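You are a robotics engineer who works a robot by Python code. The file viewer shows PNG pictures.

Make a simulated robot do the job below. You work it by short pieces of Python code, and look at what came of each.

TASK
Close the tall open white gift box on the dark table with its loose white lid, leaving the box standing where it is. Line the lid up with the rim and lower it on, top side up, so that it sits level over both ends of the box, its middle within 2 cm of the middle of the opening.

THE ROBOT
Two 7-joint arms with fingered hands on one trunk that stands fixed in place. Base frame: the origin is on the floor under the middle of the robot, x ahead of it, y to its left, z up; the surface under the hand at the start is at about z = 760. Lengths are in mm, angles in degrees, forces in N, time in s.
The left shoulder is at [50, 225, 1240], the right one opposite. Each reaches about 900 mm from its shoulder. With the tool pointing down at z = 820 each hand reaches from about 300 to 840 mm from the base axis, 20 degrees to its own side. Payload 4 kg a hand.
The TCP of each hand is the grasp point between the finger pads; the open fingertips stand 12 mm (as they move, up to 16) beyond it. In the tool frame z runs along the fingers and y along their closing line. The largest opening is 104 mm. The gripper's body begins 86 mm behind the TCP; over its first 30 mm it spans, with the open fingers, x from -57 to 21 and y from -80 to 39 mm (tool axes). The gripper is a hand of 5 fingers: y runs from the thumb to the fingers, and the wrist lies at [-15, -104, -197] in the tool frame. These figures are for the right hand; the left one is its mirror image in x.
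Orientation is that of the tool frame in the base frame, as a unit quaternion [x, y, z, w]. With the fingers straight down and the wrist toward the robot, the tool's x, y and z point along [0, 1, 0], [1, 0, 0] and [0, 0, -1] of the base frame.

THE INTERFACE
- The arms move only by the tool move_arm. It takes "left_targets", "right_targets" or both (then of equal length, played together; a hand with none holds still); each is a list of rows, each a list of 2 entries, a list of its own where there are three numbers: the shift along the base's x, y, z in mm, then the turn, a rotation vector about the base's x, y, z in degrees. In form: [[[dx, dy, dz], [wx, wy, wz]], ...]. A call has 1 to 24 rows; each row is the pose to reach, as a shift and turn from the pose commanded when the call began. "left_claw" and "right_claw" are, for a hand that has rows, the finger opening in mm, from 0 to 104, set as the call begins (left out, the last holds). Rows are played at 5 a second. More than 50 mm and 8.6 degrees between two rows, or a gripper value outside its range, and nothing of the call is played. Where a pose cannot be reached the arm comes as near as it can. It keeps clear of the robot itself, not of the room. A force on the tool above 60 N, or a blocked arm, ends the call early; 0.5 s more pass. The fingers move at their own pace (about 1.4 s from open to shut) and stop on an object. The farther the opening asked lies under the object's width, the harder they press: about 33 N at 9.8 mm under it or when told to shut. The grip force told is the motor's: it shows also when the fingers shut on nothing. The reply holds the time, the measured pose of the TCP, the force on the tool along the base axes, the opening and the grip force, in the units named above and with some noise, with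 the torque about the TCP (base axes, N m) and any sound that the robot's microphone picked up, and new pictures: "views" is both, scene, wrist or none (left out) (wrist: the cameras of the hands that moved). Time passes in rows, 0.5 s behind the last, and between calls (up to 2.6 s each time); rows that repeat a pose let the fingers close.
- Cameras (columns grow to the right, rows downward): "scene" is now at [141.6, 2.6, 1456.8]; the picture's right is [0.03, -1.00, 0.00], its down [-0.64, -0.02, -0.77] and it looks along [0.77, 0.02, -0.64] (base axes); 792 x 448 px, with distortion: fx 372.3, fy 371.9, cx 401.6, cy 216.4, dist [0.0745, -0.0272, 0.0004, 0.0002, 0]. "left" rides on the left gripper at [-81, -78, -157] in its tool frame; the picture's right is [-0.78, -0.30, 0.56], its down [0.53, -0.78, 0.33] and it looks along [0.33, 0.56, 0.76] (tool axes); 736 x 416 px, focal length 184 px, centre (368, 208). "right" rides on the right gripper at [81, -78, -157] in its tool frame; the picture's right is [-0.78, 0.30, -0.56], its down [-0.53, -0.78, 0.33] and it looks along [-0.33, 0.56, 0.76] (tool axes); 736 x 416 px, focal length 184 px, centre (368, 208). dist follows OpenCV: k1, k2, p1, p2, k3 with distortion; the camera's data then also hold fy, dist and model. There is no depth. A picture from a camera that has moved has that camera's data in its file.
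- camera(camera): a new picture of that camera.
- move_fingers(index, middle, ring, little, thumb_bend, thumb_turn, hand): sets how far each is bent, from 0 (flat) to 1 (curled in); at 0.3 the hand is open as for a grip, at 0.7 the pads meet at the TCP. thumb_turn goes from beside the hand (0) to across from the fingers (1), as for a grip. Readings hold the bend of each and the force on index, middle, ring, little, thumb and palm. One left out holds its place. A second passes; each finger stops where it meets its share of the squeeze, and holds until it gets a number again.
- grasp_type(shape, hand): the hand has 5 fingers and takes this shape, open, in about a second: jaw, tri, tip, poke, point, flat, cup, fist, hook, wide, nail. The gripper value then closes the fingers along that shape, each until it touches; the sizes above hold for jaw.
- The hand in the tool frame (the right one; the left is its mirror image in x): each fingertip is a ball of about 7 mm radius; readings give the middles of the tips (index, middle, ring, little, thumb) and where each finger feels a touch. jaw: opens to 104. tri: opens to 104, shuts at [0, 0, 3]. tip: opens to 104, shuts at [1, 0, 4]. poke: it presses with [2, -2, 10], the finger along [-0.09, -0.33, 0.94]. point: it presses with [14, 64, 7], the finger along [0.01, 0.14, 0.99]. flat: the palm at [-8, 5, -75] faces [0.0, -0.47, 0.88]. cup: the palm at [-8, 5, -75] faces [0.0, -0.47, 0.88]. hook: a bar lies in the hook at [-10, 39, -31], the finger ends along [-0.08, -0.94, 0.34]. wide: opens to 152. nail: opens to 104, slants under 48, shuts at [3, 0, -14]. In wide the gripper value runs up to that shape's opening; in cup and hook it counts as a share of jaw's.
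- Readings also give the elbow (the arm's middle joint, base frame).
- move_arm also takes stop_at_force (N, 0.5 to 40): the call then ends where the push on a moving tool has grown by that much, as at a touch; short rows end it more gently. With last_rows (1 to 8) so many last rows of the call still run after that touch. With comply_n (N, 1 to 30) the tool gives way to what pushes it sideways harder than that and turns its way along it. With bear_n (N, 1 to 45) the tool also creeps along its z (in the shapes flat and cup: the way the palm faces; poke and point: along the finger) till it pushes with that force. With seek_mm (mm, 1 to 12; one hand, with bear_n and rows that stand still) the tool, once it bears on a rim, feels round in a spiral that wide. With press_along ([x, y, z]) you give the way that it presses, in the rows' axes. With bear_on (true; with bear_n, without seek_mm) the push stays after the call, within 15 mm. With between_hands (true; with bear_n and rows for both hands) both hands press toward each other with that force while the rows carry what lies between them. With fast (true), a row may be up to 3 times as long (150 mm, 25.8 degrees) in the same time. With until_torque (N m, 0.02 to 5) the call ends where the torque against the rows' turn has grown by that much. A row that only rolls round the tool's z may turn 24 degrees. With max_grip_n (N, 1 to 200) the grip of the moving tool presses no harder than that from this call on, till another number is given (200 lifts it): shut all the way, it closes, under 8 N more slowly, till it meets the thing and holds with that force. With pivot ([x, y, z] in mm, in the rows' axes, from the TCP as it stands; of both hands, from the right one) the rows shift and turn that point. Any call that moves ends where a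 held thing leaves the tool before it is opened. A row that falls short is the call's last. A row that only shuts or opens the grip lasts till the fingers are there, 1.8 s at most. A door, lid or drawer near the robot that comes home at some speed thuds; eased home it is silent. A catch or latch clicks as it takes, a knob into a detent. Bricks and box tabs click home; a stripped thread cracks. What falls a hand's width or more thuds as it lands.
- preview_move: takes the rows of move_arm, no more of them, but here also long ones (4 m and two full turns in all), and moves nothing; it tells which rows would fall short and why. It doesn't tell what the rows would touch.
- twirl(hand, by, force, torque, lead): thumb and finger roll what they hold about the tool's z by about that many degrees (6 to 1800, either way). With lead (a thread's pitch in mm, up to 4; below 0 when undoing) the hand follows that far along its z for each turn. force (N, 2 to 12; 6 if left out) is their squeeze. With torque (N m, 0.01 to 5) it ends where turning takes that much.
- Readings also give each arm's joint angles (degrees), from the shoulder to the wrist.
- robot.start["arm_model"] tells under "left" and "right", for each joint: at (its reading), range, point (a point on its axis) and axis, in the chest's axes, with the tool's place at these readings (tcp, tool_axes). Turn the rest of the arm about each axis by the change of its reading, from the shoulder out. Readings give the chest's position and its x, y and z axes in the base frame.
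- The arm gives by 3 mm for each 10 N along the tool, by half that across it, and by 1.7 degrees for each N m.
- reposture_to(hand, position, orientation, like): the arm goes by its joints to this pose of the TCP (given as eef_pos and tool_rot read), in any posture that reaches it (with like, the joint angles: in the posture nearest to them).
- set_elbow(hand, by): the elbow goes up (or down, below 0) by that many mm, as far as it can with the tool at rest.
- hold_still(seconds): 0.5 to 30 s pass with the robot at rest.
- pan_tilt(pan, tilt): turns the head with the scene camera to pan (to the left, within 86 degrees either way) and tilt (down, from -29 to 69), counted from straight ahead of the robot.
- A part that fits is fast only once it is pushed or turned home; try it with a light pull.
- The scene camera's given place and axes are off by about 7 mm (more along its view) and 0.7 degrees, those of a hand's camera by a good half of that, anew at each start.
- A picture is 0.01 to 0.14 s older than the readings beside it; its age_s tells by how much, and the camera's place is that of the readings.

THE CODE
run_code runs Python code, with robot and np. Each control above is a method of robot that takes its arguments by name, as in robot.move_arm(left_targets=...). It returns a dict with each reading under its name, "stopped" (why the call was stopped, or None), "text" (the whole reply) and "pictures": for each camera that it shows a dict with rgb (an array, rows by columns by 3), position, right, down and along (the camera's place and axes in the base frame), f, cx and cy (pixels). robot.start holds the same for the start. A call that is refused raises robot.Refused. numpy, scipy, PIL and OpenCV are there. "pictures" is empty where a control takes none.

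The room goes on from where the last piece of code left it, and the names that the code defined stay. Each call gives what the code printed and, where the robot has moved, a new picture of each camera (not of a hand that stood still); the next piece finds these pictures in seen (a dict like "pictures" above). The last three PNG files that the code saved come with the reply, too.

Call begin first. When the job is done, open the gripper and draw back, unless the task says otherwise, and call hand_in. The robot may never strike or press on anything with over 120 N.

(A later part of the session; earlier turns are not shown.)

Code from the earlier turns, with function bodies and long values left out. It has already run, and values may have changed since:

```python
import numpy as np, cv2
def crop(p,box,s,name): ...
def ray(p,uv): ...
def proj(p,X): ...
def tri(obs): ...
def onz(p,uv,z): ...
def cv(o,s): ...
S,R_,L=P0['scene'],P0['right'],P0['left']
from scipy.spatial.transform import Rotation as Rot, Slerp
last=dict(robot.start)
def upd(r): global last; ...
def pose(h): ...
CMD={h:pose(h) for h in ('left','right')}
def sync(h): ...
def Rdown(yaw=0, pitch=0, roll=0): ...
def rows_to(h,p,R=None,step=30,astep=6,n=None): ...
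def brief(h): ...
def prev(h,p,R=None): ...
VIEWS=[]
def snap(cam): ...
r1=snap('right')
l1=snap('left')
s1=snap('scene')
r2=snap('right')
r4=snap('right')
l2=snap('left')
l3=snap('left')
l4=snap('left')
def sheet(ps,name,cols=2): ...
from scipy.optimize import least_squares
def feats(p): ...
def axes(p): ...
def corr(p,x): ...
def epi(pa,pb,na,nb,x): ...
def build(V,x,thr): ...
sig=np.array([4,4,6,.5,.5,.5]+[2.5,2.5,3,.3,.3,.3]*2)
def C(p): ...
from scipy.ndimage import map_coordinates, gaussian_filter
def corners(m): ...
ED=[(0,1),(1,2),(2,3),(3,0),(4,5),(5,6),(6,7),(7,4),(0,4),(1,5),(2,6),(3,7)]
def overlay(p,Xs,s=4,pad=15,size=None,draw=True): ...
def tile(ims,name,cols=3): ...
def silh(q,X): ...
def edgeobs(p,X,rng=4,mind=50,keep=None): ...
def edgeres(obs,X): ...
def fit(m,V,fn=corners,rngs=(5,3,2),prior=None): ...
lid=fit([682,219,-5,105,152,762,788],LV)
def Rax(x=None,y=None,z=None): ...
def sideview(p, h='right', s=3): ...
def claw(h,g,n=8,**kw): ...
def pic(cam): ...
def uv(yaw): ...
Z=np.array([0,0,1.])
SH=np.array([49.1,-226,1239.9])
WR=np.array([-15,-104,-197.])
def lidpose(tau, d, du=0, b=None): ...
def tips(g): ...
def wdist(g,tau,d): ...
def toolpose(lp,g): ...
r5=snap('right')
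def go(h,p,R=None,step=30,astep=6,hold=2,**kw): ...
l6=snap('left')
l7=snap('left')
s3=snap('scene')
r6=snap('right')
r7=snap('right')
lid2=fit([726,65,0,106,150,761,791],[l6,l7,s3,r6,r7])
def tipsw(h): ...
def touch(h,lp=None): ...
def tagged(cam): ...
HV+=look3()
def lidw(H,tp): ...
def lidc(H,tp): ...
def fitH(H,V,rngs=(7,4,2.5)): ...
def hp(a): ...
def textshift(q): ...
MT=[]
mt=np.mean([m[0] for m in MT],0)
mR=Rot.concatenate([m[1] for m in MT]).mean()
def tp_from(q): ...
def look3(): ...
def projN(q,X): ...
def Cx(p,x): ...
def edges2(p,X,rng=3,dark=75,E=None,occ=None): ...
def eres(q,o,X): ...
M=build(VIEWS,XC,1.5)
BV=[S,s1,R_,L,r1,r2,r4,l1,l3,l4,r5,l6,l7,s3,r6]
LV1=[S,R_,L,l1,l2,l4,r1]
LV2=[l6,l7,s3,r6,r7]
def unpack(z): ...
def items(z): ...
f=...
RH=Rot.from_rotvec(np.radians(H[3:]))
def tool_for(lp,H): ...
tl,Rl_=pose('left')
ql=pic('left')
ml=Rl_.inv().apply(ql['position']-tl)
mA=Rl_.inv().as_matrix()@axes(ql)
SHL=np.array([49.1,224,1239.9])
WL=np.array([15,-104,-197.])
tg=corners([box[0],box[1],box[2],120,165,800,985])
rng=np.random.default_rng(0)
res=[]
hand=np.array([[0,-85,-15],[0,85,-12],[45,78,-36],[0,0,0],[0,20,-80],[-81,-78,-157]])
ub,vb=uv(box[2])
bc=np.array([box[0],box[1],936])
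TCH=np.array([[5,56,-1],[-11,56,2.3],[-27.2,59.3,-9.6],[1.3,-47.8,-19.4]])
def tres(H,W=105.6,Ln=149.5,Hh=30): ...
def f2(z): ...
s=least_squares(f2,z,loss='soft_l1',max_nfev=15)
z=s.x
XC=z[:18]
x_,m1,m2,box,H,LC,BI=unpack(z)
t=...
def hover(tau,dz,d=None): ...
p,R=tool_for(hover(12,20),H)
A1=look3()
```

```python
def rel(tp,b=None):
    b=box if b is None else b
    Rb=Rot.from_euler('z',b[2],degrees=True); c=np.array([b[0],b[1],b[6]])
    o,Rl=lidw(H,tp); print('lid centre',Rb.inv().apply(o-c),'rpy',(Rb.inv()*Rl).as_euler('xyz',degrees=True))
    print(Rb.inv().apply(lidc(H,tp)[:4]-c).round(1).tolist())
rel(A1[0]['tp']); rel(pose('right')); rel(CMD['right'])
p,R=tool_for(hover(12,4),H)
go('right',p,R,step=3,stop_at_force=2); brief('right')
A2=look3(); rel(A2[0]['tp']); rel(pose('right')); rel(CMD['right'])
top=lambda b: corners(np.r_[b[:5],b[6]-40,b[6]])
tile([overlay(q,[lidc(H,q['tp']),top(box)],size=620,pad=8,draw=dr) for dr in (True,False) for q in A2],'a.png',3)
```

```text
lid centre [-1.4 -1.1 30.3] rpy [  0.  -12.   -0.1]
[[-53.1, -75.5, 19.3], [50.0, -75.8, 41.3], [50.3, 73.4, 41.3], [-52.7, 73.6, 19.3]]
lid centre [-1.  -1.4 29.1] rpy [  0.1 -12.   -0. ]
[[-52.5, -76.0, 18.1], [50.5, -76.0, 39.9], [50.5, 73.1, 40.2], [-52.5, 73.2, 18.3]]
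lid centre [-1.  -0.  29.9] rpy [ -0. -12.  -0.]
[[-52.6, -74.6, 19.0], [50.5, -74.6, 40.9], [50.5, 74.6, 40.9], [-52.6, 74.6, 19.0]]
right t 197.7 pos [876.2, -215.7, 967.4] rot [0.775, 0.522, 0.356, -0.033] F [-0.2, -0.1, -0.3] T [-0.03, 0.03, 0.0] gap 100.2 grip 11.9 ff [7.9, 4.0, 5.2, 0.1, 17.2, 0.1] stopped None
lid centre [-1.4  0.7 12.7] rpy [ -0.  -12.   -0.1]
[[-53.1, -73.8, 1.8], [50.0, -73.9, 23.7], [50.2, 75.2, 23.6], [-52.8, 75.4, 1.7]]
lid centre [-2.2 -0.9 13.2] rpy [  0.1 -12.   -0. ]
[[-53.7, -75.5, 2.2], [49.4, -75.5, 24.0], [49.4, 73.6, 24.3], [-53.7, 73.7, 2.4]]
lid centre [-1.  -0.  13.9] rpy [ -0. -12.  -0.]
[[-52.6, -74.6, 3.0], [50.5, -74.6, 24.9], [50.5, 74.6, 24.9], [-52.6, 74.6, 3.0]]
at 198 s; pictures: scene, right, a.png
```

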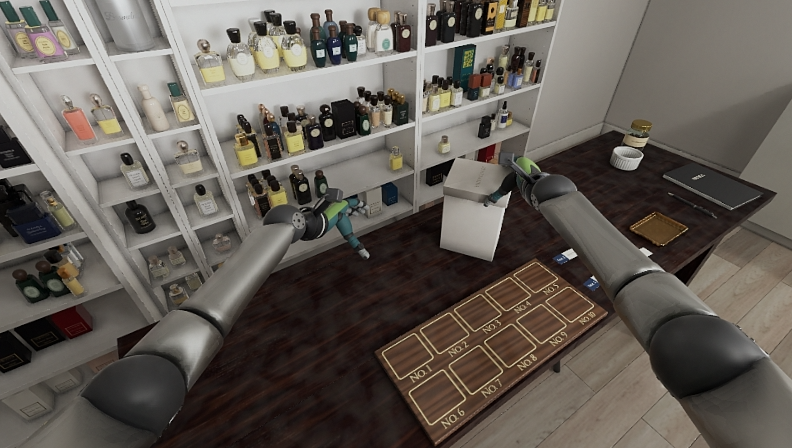

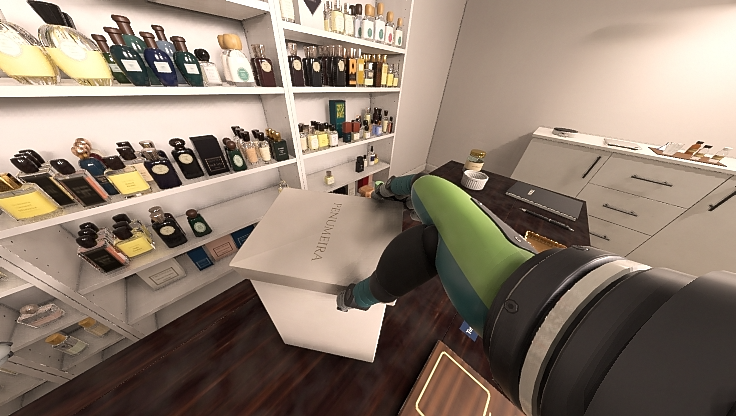

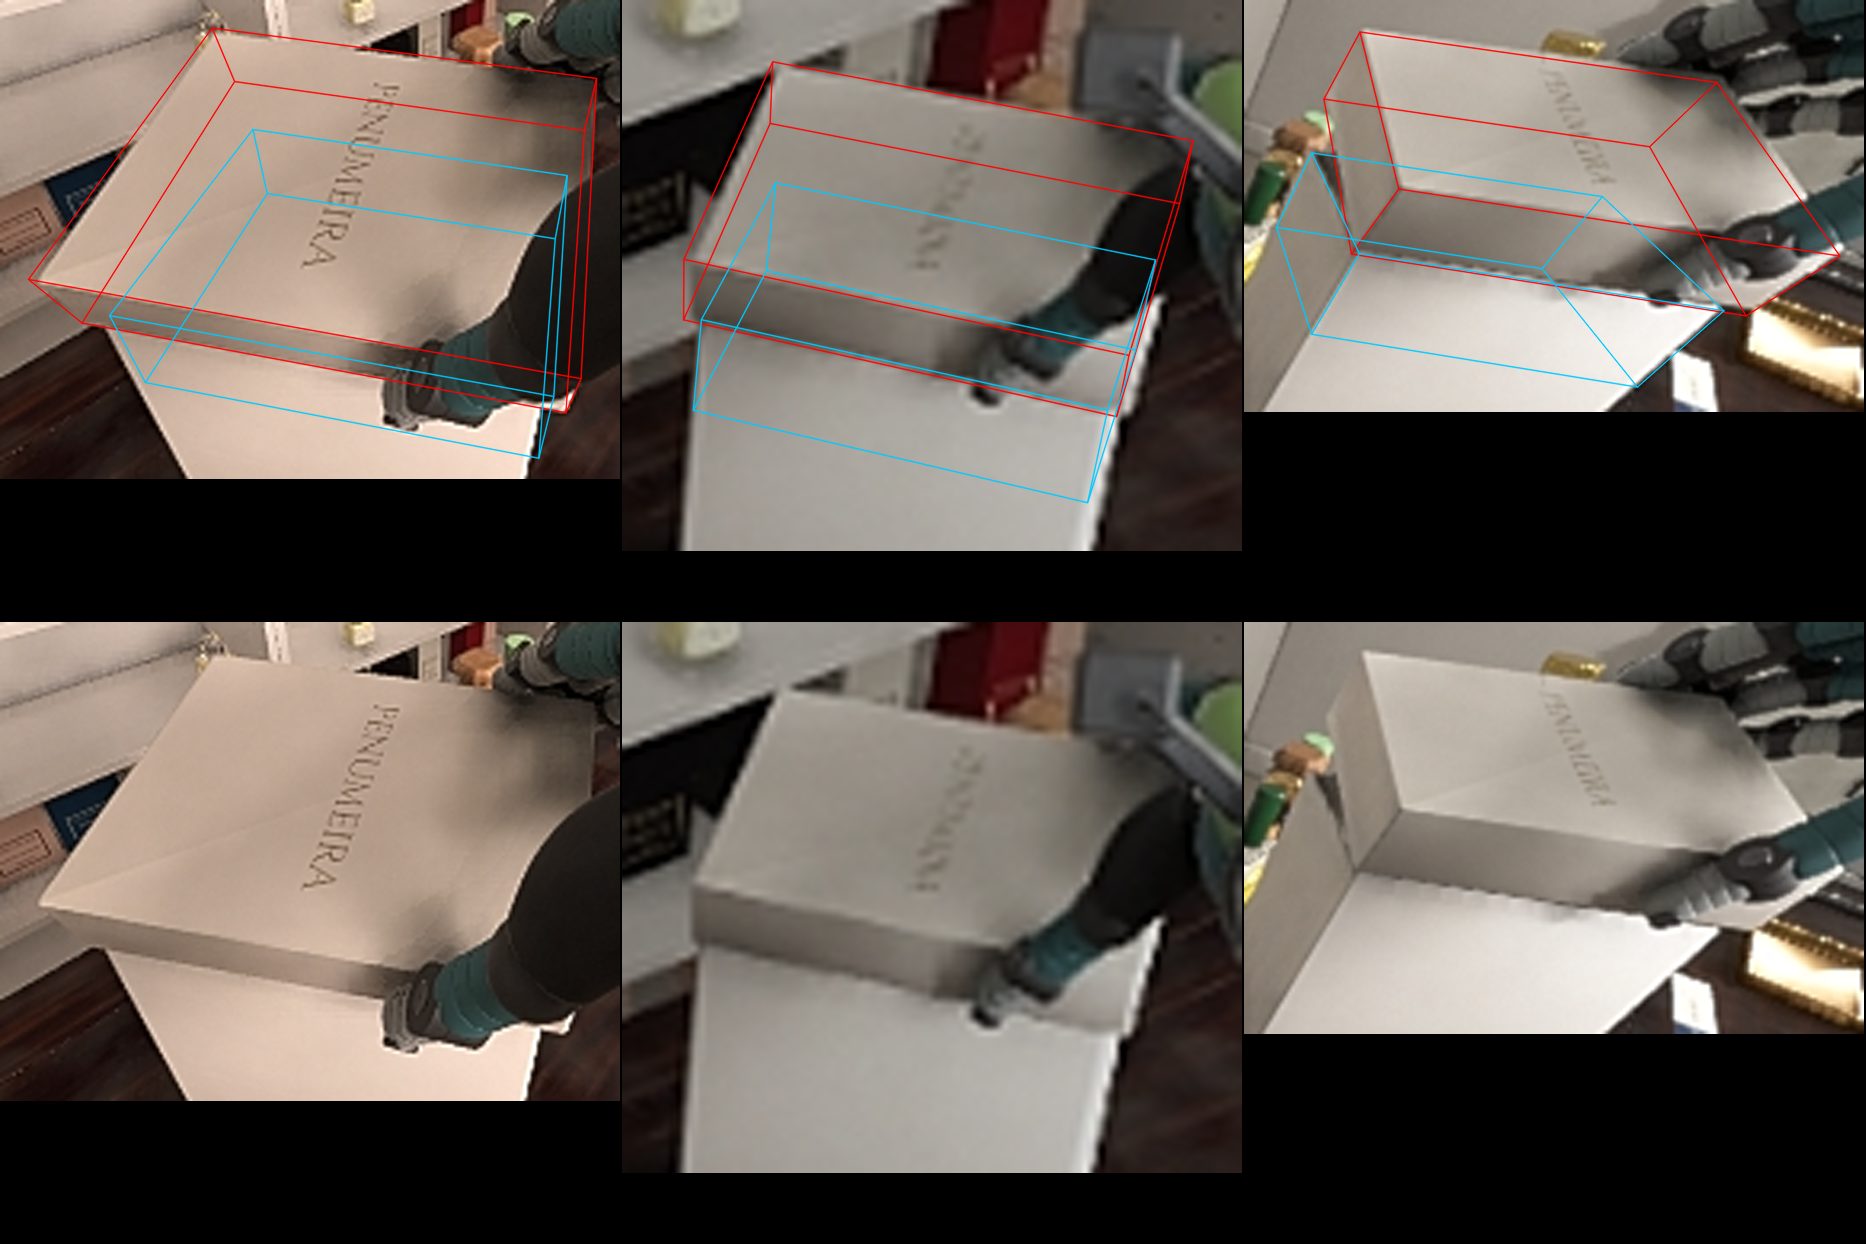

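```python
FACES=[(0,1,2,3),(4,5,6,7),(0,1,5,4),(1,2,6,5),(2,3,7,6),(3,0,4,7)]
def visedges(q,X):
    c=X.mean(0); vis=[F for F in FACES if (X[list(F)].mean(0)-c)@(q['position']-X[list(F)].mean(0))>0]
    return [(i,j) for i,j in ED if any(i in F and j in F for F in vis)]
def edges3(p,q,X,rng=2.5,occ=None,skip=None):
    g=p['rgb'].astype(float); gs=g.mean(2); out=[]; U=projN(q,X); cen=U.mean(0)
    for i,j in visedges(q,X):
        if skip and skip(i,j): continue
        d=U[j]-U[i]; Ln=np.linalg.norm(d)
        if Ln<7: continue
        e=d/Ln; n=np.array([e[1],-e[0]])
        if n@((U[i]+U[j])/2-cen)<0: n=-n
        for t in np.linspace(.15,.85,max(2,int(Ln/5))):
            c=projN(q,X[i]+t*(X[j]-X[i]))[0]
            if not(7<c[0]<gs.shape[1]-7 and 7<c[1]<gs.shape[0]-7): continue
            if occ is not None and cv2.pointPolygonTest(occ,(float(c[0]),float(c[1])),True)>-3: continue
            ss=np.arange(-rng-1.5,rng+1.51,.25)
            pr=np.mean([map_coordinates(gs,[c[1]+ss*n[1]+a*e[1],c[0]+ss*n[0]+a*e[0]],order=1) for a in (-2,-1,0,1,2)],0)
            dg=np.abs(pr[:-6]-pr[6:]); k=np.argmax(dg)
            if dg[k]<12 or k<2 or k>len(dg)-3: continue
            ins=[map_coordinates(g[...,ch],[[c[1]+(ss[k+3]-2)*n[1]],[c[0]+(ss[k+3]-2)*n[0]]],order=1)[0] for ch in range(3)]
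            if min(ins)<70 or ins[1]>ins[0]+8: continue
            w=np.maximum(dg[max(k-3,0):k+4]-dg[k]*.5,0); s0=(w*ss[3:-3][max(k-3,0):k+4]).sum()/w.sum()
            out.append((i,j,t,*(c+s0*n),*n))
    return np.array(out).reshape(-1,7)
def relfit(A,lp0=None,show='a.png',freebox=False):
    o0,R0=lidw(H,A[0]['tp']) if lp0 is None else lp0
    def parts(y):
        Rl=Rot.from_rotvec(np.radians(y[3:6]))*R0; o=o0+y[:3]; qs=[]
        for k,p in enumerate(A):
            q=C(p); w=y[6+6*k:12+6*k]; Aq=Rot.from_rotvec(np.radians(w[3:])).as_matrix()@axes(q)
            q.update(position=q['position']+w[:3],right=Aq[:,0],down=Aq[:,1],along=Aq[:,2]); qs.append(q)
        b=box.copy(); b[:3]+=y[-3:]
        return o,Rl,qs,b
    y=np.zeros(9+6*len(A)); sg=np.r_[[5]*3,[3]*3,([1.2]*3+[.15]*3)*len(A),[5,5,3] if freebox else [.01]*3]
    for rg in (3,2,1.5):
        o,Rl,qs,b=parts(y); Xl=o+Rl.apply(LC); Xb=corners(b)
        OL=[edges3(p,q,Xl,rg) for p,q in zip(A,qs)]
        OB=[edges3(p,q,Xb,rg,occ=cv2.convexHull(projN(q,Xl).astype(np.float32)),skip=lambda i,j:i>3 and j>3) for p,q in zip(A,qs)]
        def ff(y):
            o,Rl,qs,b=parts(y); Xl=o+Rl.apply(LC); Xb=corners(b)
            return np.concatenate([eres(q,a,Xl)/.5 for q,a in zip(qs,OL)]+[eres(q,a,Xb)/.5 for q,a in zip(qs,OB)]+[y/sg])
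        y=least_squares(ff,y,loss='cauchy').x
    o,Rl,qs,b=parts(y); Xl=o+Rl.apply(LC); Xb=corners(b)
    Rb=Rot.from_euler('z',b[2],degrees=True); c=np.array([b[0],b[1],b[6]])
    print('n',[len(a) for a in OL],[len(a) for a in OB],'med res',np.median(np.abs(ff(y)))*.5,'box shift',y[-3:])
    print('lid centre',Rb.inv().apply(o-c),'rpy',(Rb.inv()*Rl).as_euler('xyz',degrees=True)); print(Rb.inv().apply(Xl[:4]-c).round(1).tolist())
    ims=[]
    for p,q,a,bb in zip(A,qs,OL,OB):
        U=projN(q,np.vstack([Xl,Xb])); x0,y0=np.maximum(U.min(0)-8,0).astype(int); x1,y1=(U.max(0)+8).astype(int); s=620/max(x1-x0,y1-y0)
        im=cv2.resize(p['rgb'][y0:y1,x0:x1],None,fx=s,fy=s,interpolation=cv2.INTER_CUBIC); T=lambda u:tuple(np.round(((u-[x0,y0]+.5)*s-.5)*16).astype(int))
        for X,col in ((Xl,(255,0,0)),(Xb,(0,200,255))):
            U=projN(q,X)
            for i,j in visedges(q,X): cv2.line(im,T(U[i]),T(U[j]),col,1,cv2.LINE_AA,4)
        for r in np.vstack([a,bb]): cv2.circle(im,T(r[3:5]),24,(0,255,0),-1,cv2.LINE_AA,4)
        oo=np.zeros((622,622,3),np.uint8); oo[:im.shape[0],:im.shape[1]]=im[:622,:622]; ims.append(oo)
    if show: tile(ims,show,3)
    return o,Rl,b
lp1=relfit(A1,show='b.png'); lp2=relfit(A2)
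```

```text
n [76, 36, 87] [42, 38, 66] med res 0.10589205776815308 box shift [-0.  0.  0.]
lid centre [ 0.7 -3.  28.7] rpy [ -0.4 -12.4  -0.5]
[[-51.4, -77.2, 17.9], [51.5, -78.0, 40.5], [52.9, 71.2, 39.5], [-50.0, 72.0, 17.0]]
n [84, 41, 89] [45, 40, 64] med res 0.10169726547855837 box shift [-0.  0.  0.]
lid centre [ 0.7 -2.5 12.2] rpy [ -0.7 -12.4  -0.4]
[[-51.4, -76.8, 1.8], [51.5, -77.4, 24.5], [52.8, 71.7, 22.6], [-50.0, 72.4, -0.1]]
at 198 s; pictures: b.png, a.png
```

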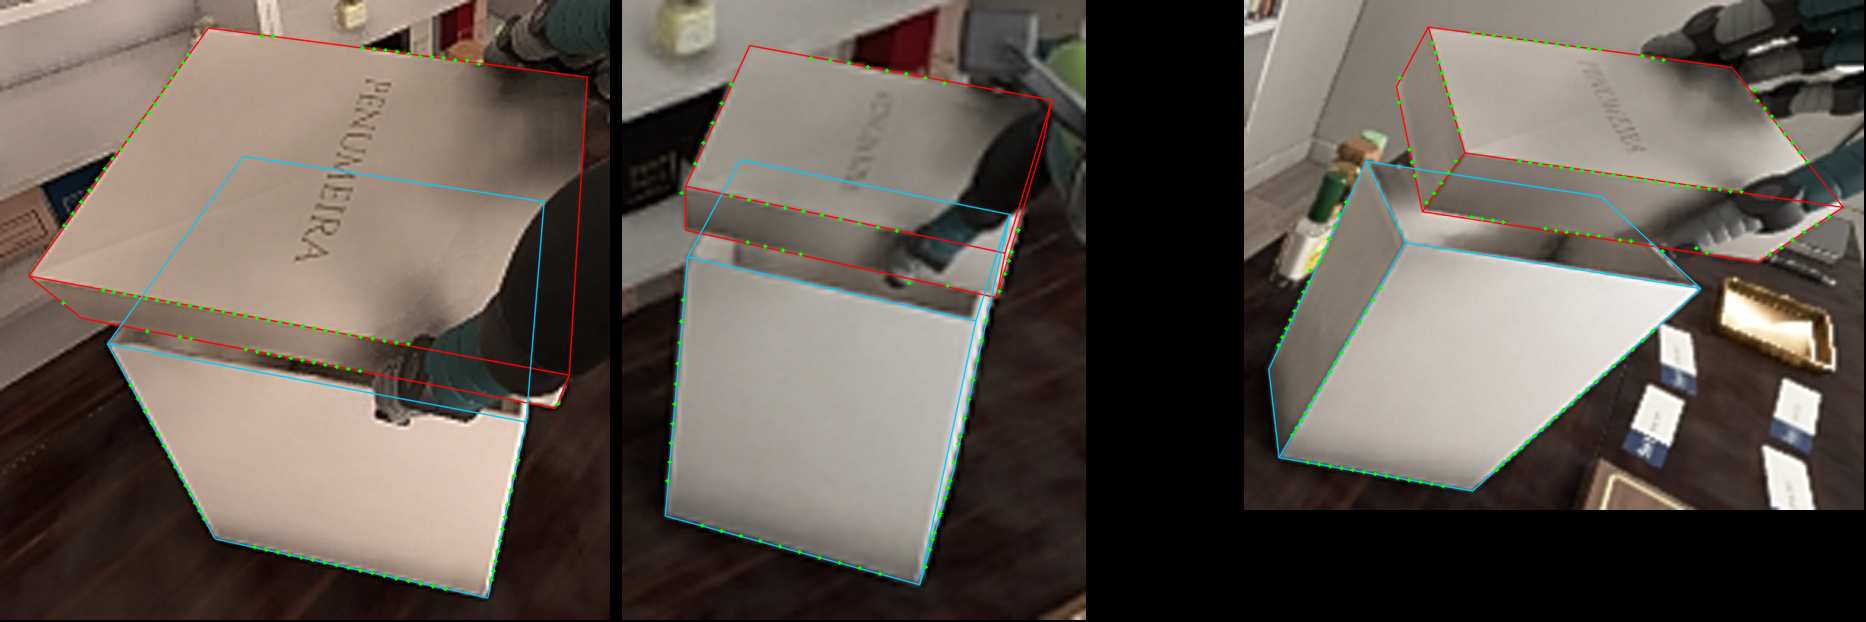

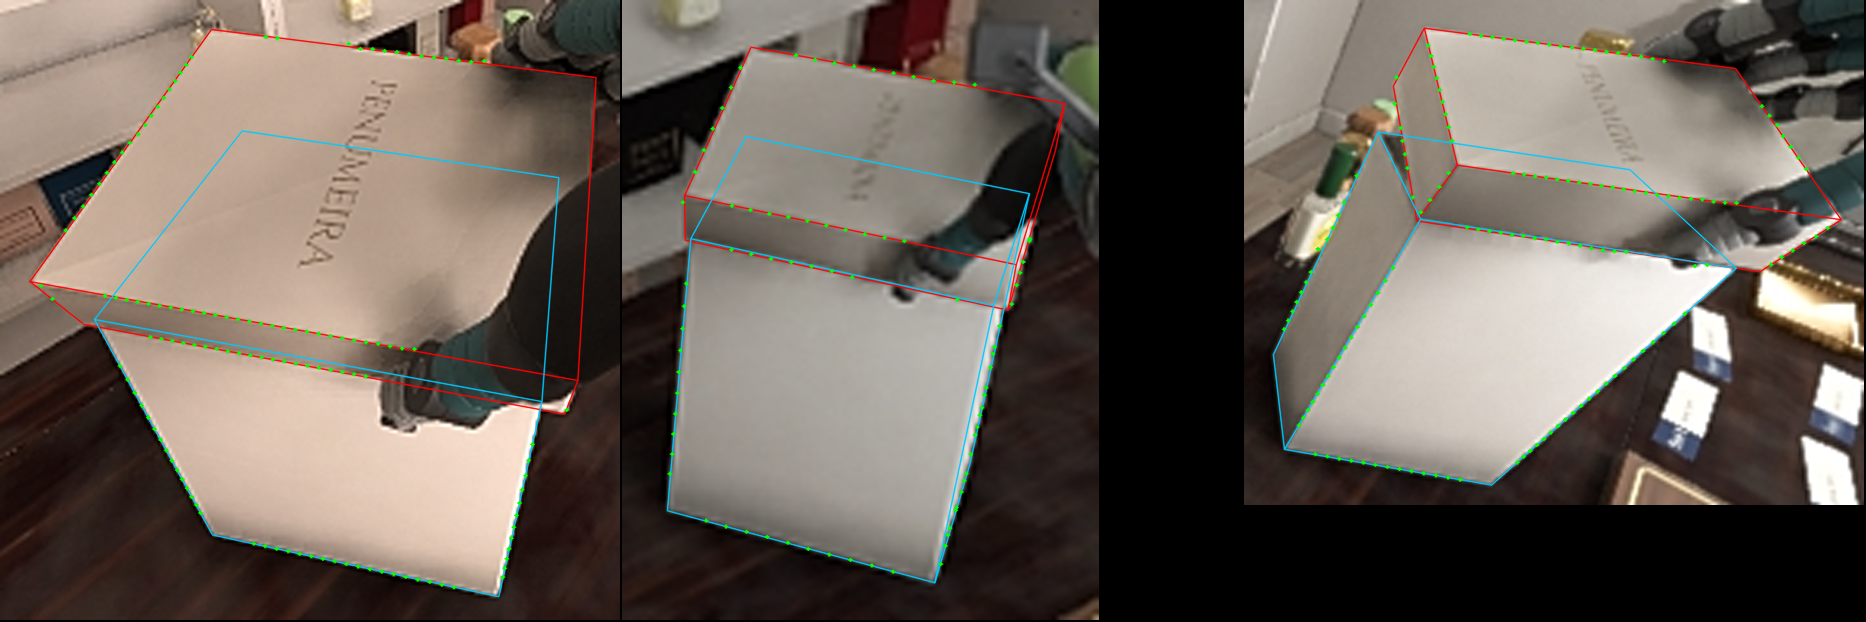

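```python
def setH(lp):
    global H
    t,R=CMD['right']; H=np.r_[R.inv().apply(lp[0]-t),np.degrees((R.inv()*lp[1]).as_rotvec())]
setH(lp2); HC=H.copy()
def LP(u,v,zz,tau,b=None):
    b=box if b is None else b
    Rb=Rot.from_euler('z',b[2],degrees=True); return np.array([b[0],b[1],b[6]])+Rb.apply([u,v,zz]),Rb*Rot.from_euler('y',-tau,degrees=True)
def D(*a):
    p,R=tool_for(LP(*a),H); return round(float(np.linalg.norm(p+R.apply(WR)-SH)),1)
for a in [(-1.5,0,14,12),(-1,0,5,12),(0,0,-1,7),(0,0,-10,7),(0,0,-18,8),(0,0,-18,10),(0,0,-20,6)]: print(a,D(*a))
def place(*a,step=2,f=2):
    p,R=tool_for(LP(*a),H); print('D',D(*a)); go('right',p,R,step=step,astep=1,stop_at_force=f); brief('right'); print(last.get('right_mean force'))
def meas(**k):
    A=look3(); return relfit(A,lidw(H,CMD['right']),**k),A
place(-1.5,0,14,12)
lp3,A3=meas(show='b.png')
```

```text
(-1.5, 0, 14, 12) 659.2
(-1, 0, 5, 12) 662.0
(0, 0, -1, 7) 671.5
(0, 0, -10, 7) 673.7
(0, 0, -18, 8) 674.4
(0, 0, -18, 10) 671.8
(0, 0, -20, 6) 677.9
D 659.2
right t 199.2 pos [876.2, -212.7, 969.7] rot [0.773, 0.521, 0.359, -0.04] F [0.6, -0.2, -0.7] T [-0.02, 0.01, -0.04] gap 100.3 grip 12.0 ff [8.0, 4.0, 5.1, 0.1, 17.5, 0.1] stopped None
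[-0.12, 0.11, -0.34]
n [83, 40, 87] [43, 41, 64] med res 0.10874815342266476 box shift [-0.  0.  0.]
lid centre [-1.2  0.4 14.3] rpy [  0.5 -12.   -0.3]
[[-52.9, -74.0, 2.7], [50.1, -74.5, 24.7], [50.6, 74.7, 25.8], [-52.4, 75.2, 3.9]]
at 200 s; pictures: scene, b.png
```

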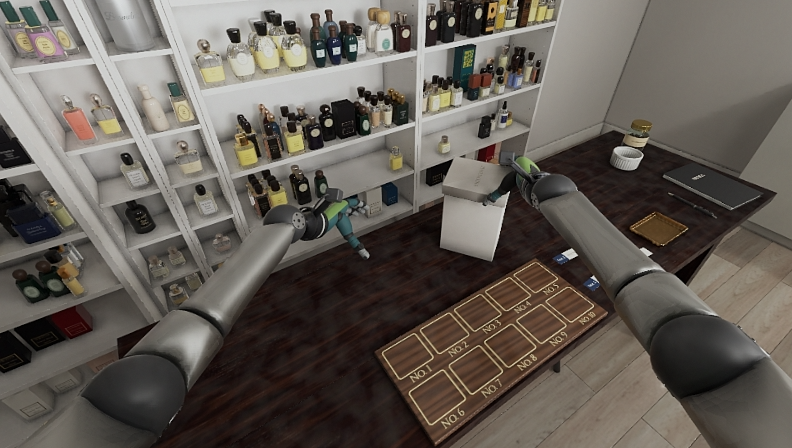

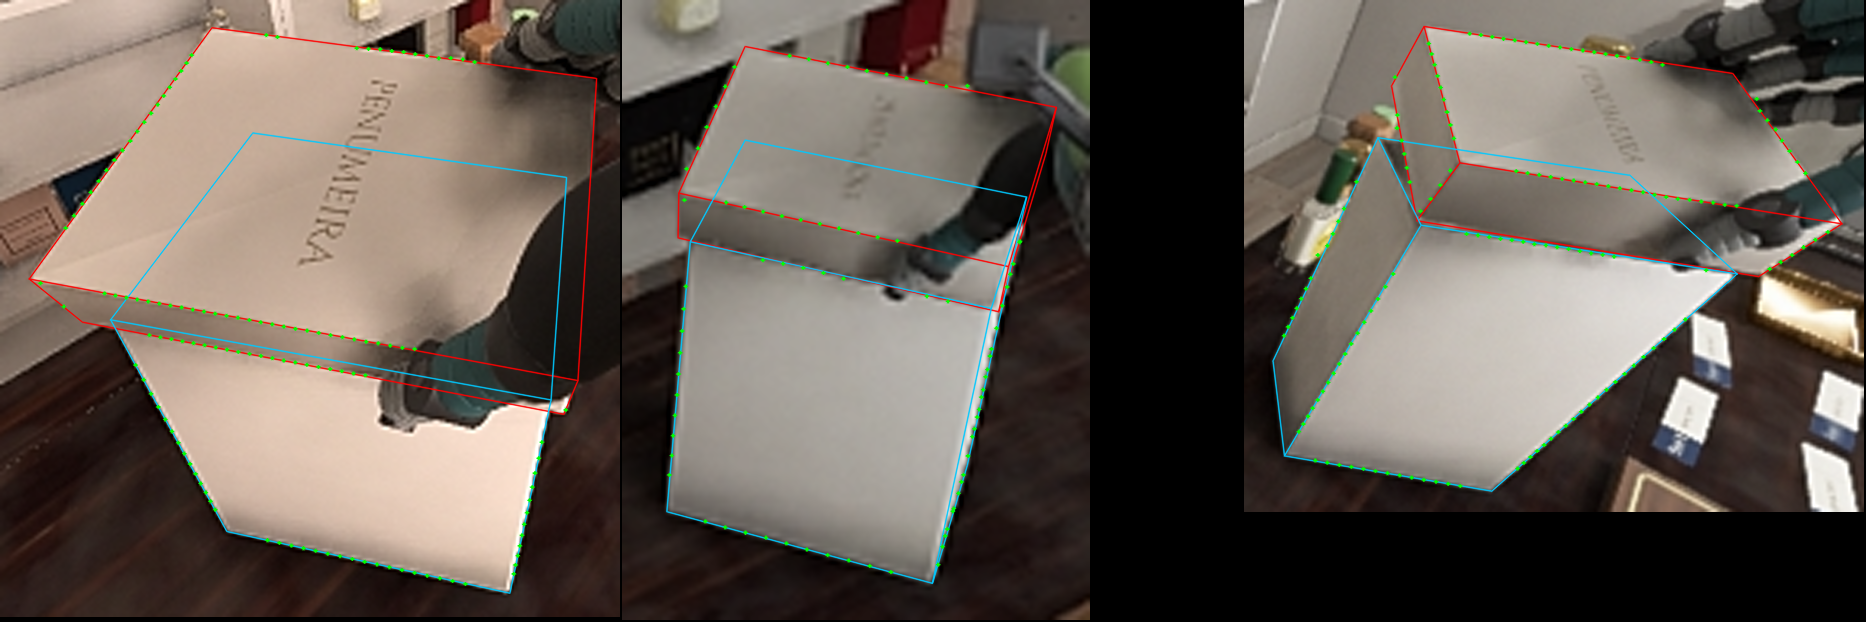

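```python
place(-1.2,0,5,12,step=1.5,f=1.5)
lp4,A4=meas(show='b.png',freebox=True); print(textshift(A3[0]),textshift(A4[0]))
```

```text
D 661.8
right t 201.7 pos [877.2, -214.7, 960.4] rot [0.774, 0.521, 0.358, -0.04] F [1.0, 0.1, -0.5] T [0.0, 0.05, -0.01] gap 100.3 grip 12.2 ff [8.0, 4.0, 5.2, 0.0, 17.3, 0.0] stopped None
[-0.06, -0.07, -0.27]
n [84, 40, 83] [45, 40, 65] med res 0.1136652338066173 box shift [-1.   1.2  0.3]
lid centre [-0.7 -0.1  5.6] rpy [  0.4 -12.   -0.4]
[[-52.7, -74.3, -5.8], [50.3, -75.1, 16.0], [51.3, 74.1, 16.9], [-51.8, 74.9, -4.9]]
[ 0.2  0.8 -0.2 -1. ] [ 0.2  0.8 -0.2 -1. ]
at 202 s; pictures: scene, right, b.png
```

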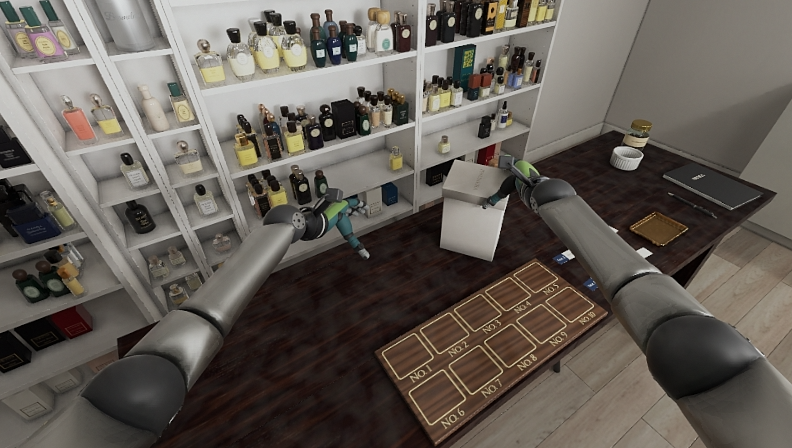

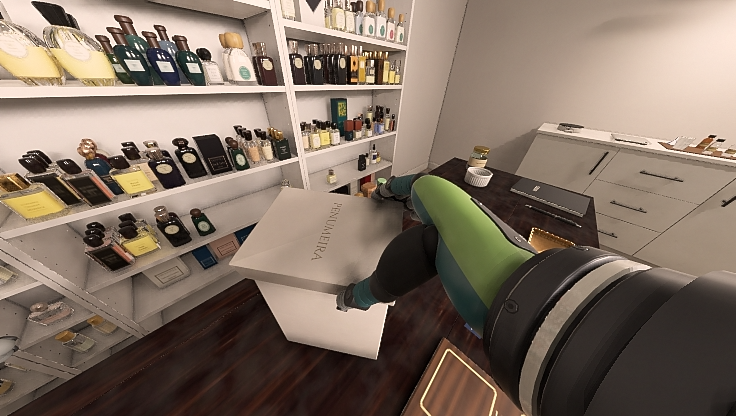

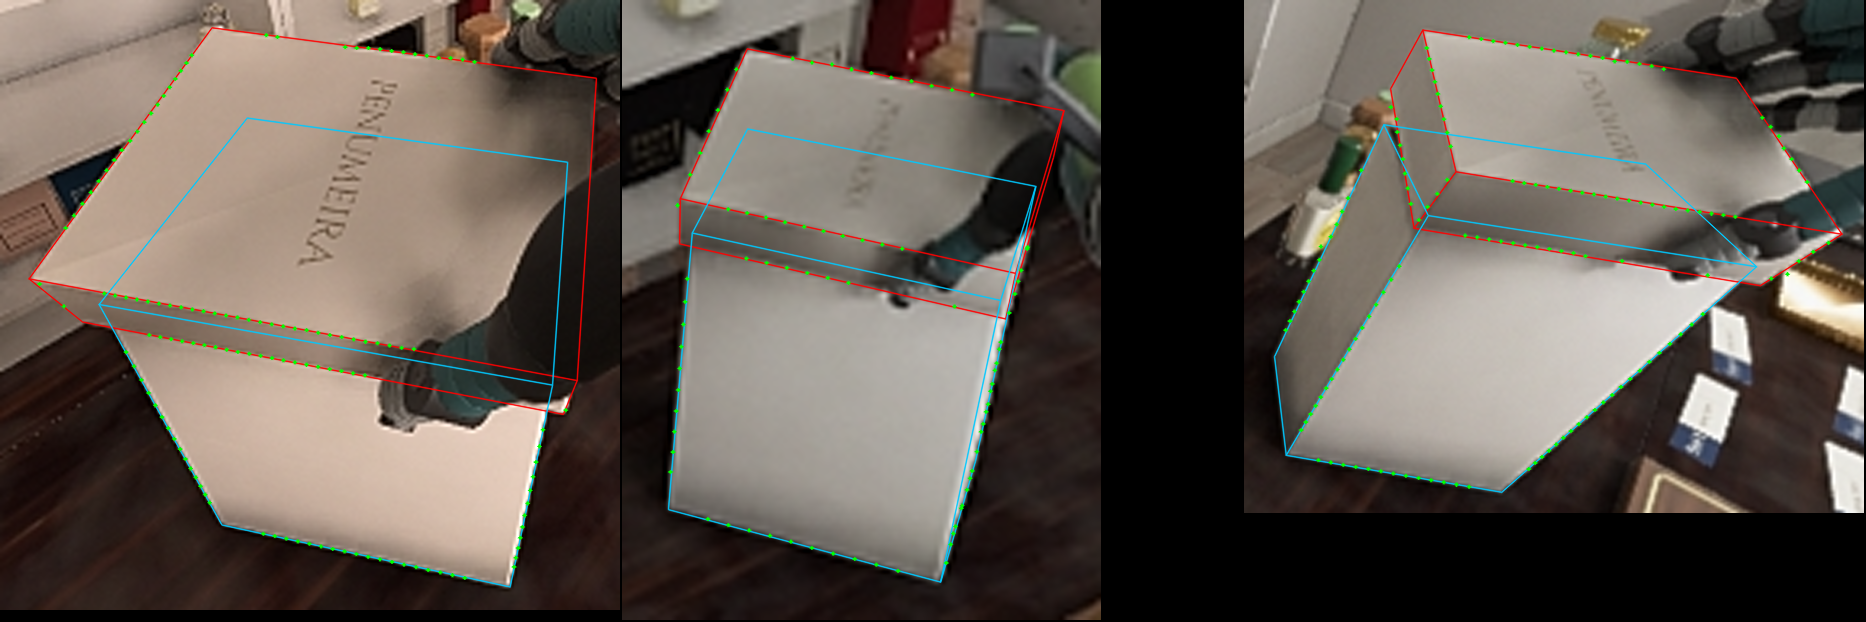

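```python
place(-0.3,0,-2.5,7,step=1.5,f=1.5)
lp5,A5=meas(show='b.png'); print(textshift(A5[0]))
```

```text
D 671.6
right t 204.1 pos [879.9, -214.1, 952.0] rot [0.786, 0.515, 0.334, -0.075] F [-0.6, 0.2, -0.9] T [0.0, 0.03, -0.04] gap 100.7 grip 12.0 ff [7.8, 4.0, 5.5, 0.0, 17.4, 0.0] stopped None
[0.67, -0.34, -0.26]
n [95, 43, 83] [40, 36, 66] med res 0.13006991368806206 box shift [-0.  0.  0.]
lid centre [-0.1  0.3 -2. ] rpy [ 0.2 -6.9 -0.2]
[[-52.7, -74.1, -8.7], [51.9, -74.5, 4.0], [52.5, 74.6, 4.7], [-52.1, 75.1, -8.0]]
[ 0.2  1.   0.  -0.8]
at 205 s; pictures: scene, right, b.png
```

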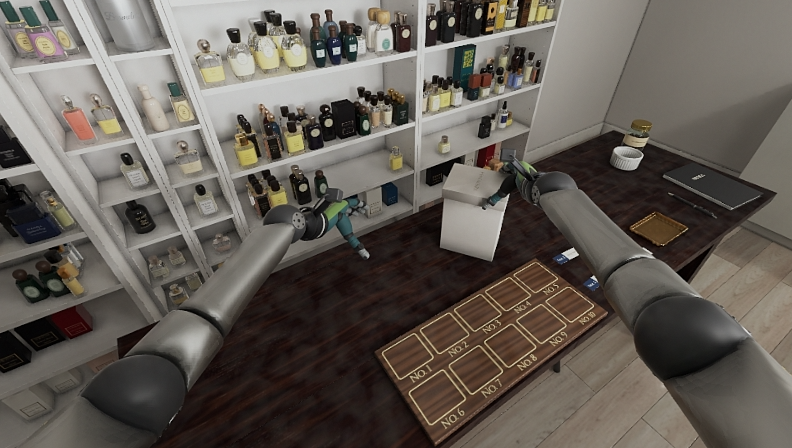

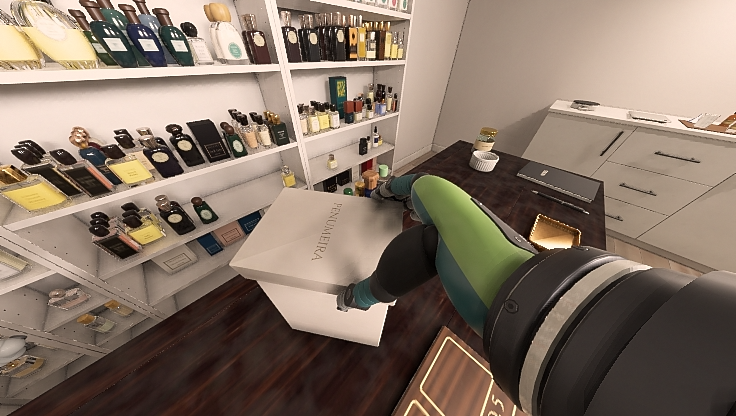

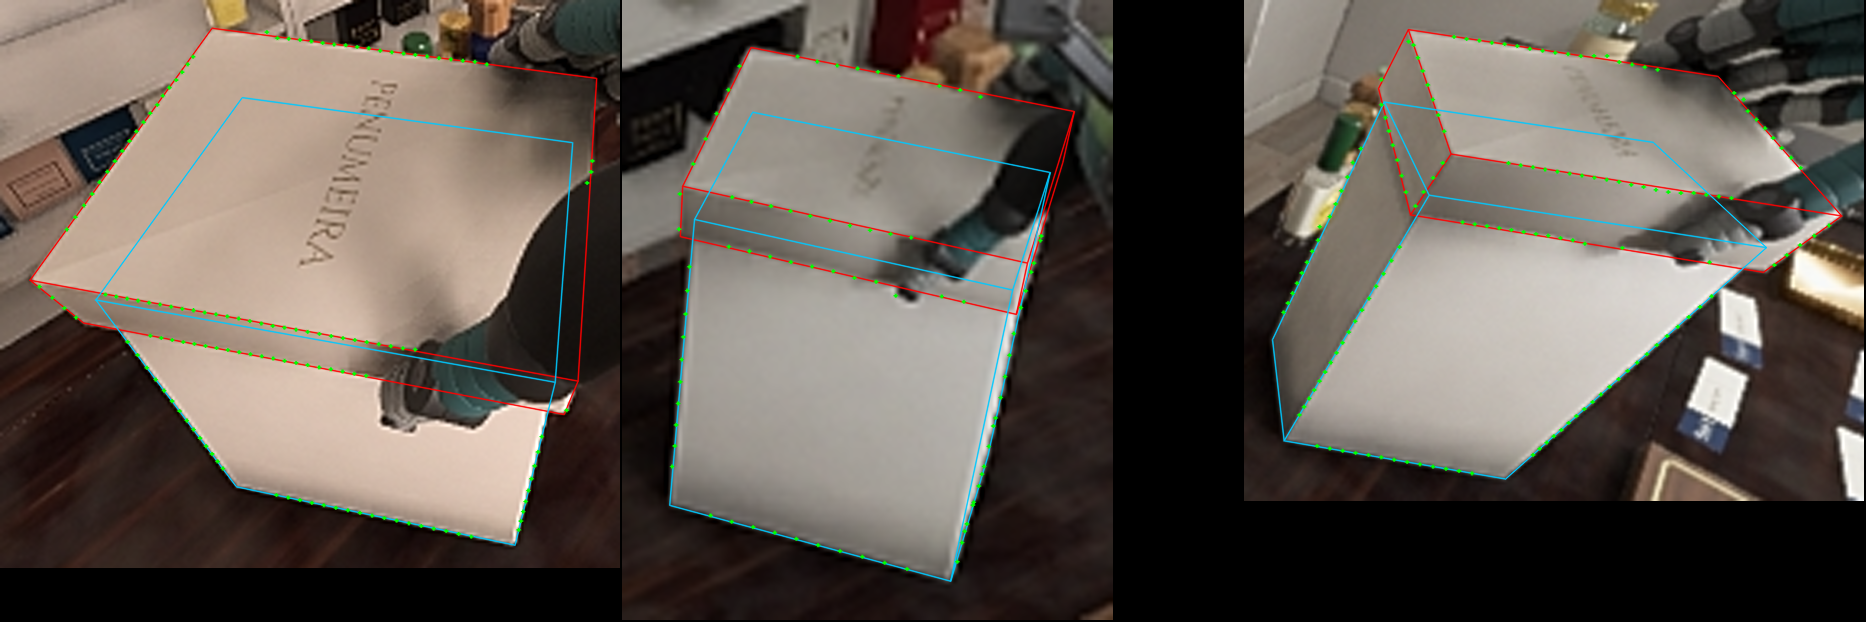

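```python
place(0,0,-11.5,7,step=1.5,f=1.5)
lp6,A6=meas(show='b.png'); print(textshift(A6[0]))
```

```text
D 674.1
right t 206.5 pos [878.5, -213.9, 943.7] rot [0.787, 0.514, 0.334, -0.074] F [0.1, -0.4, 0.1] T [-0.03, 0.04, -0.02] gap 100.7 grip 12.2 ff [7.9, 4.0, 5.4, 0.0, 17.5, 0.0] stopped None
[-0.3, 0.4, -0.15]
n [98, 42, 83] [40, 35, 64] med res 0.11169164824007971 box shift [-0.  0.  0.]
lid centre [  0.   -0.1 -10.8] rpy [ 0.3 -6.9 -0.1]
[[-52.3, -74.6, -17.6], [52.2, -74.8, -4.9], [52.4, 74.4, -4.1], [-52.2, 74.5, -16.8]]
[ 0.2  1.   0.  -0.8]
at 207 s; pictures: scene, right, b.png
```

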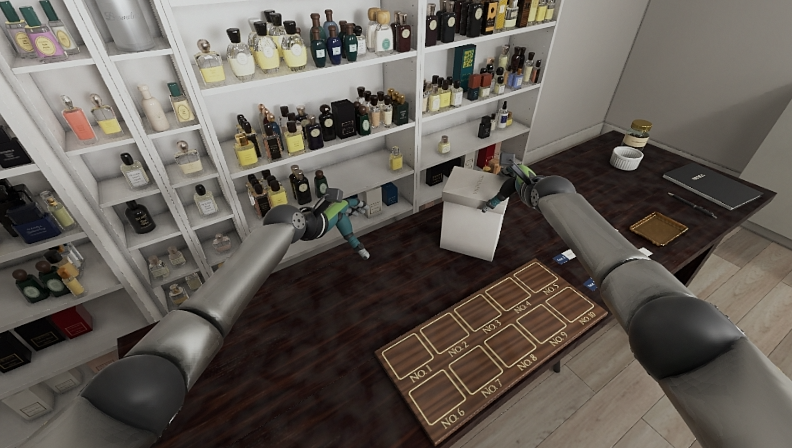

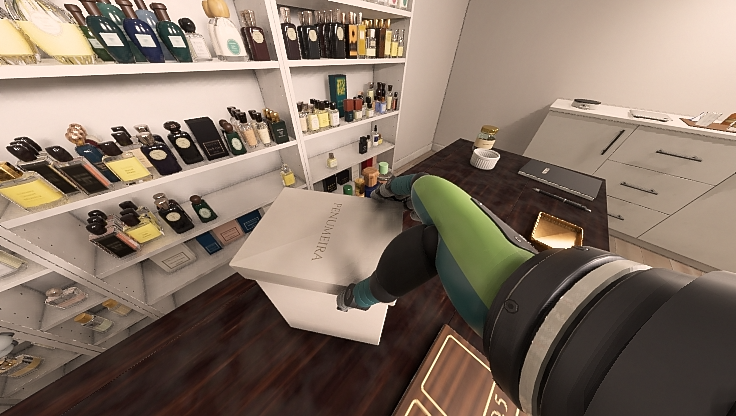

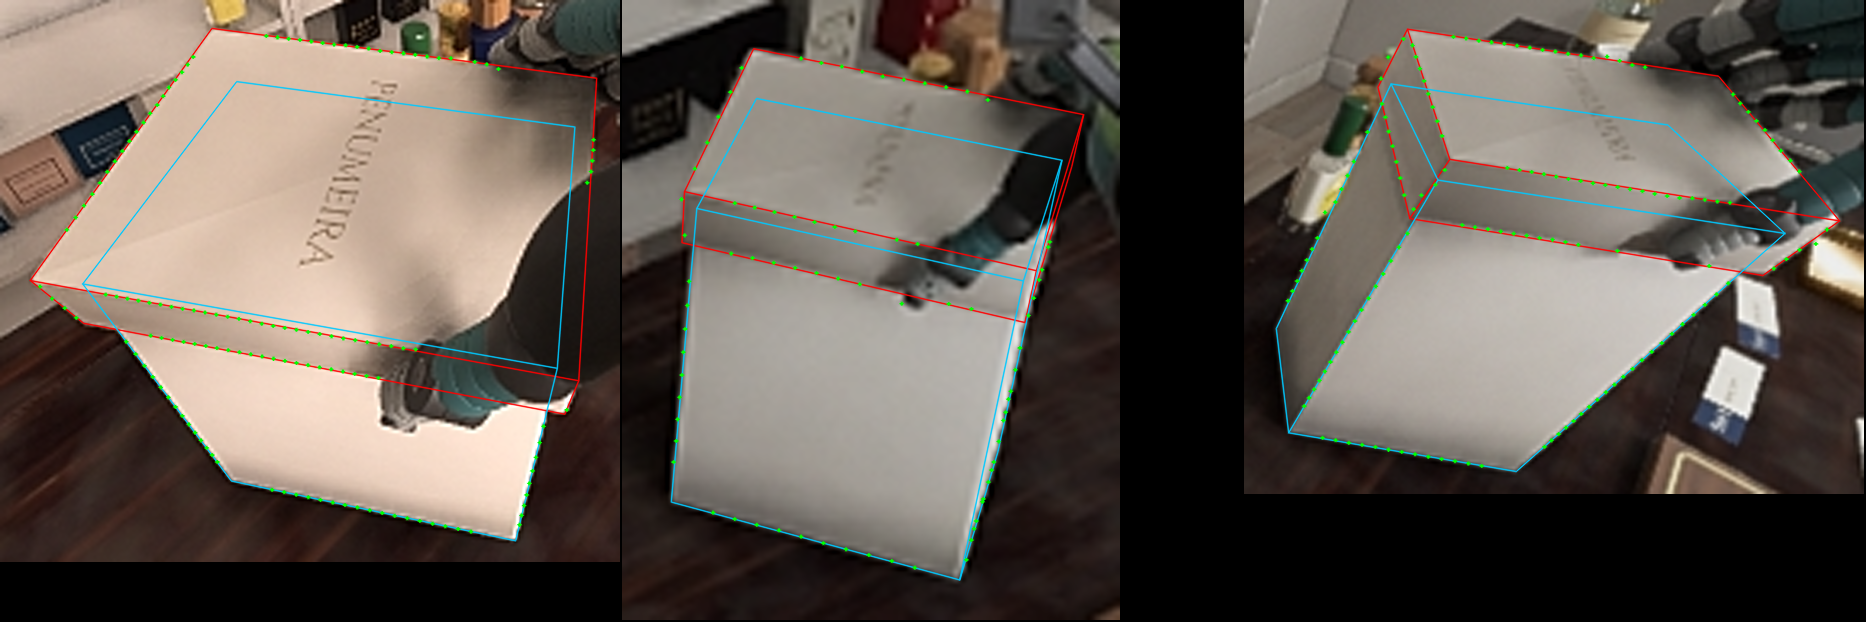

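```python
place(0.6,0,-21.5,6.8,step=1.2,f=1.5)
lp7,A7=meas(show='b.png'); print(textshift(A7[0])); print(last['right_joint angles'])
```

```text
D 677.7
right t 209.4 pos [879.4, -216.2, 934.5] rot [0.787, 0.514, 0.334, -0.074] F [0.1, 0.5, -0.7] T [0.0, 0.0, -0.01] gap 100.1 grip 11.6 ff [7.8, 4.0, 5.3, 0.0, 17.4, 0.1] stopped None
[-0.12, 0.21, 0.41]
n [92, 41, 79] [41, 35, 59] med res 0.10235195934633437 box shift [-0.  0.  0.]
lid centre [  1.2  -0.7 -21. ] rpy [ 0.  -6.8 -0.1]
[[-51.2, -75.1, -27.3], [53.4, -75.4, -14.8], [53.7, 73.8, -14.8], [-50.9, 74.0, -27.2]]
[ 0.2  1.   0.  -1. ]
[66.5, 11.3, -45.5, 21.7, 49.5, -20.1, 38.9]
at 210 s; pictures: scene, right, b.png
```

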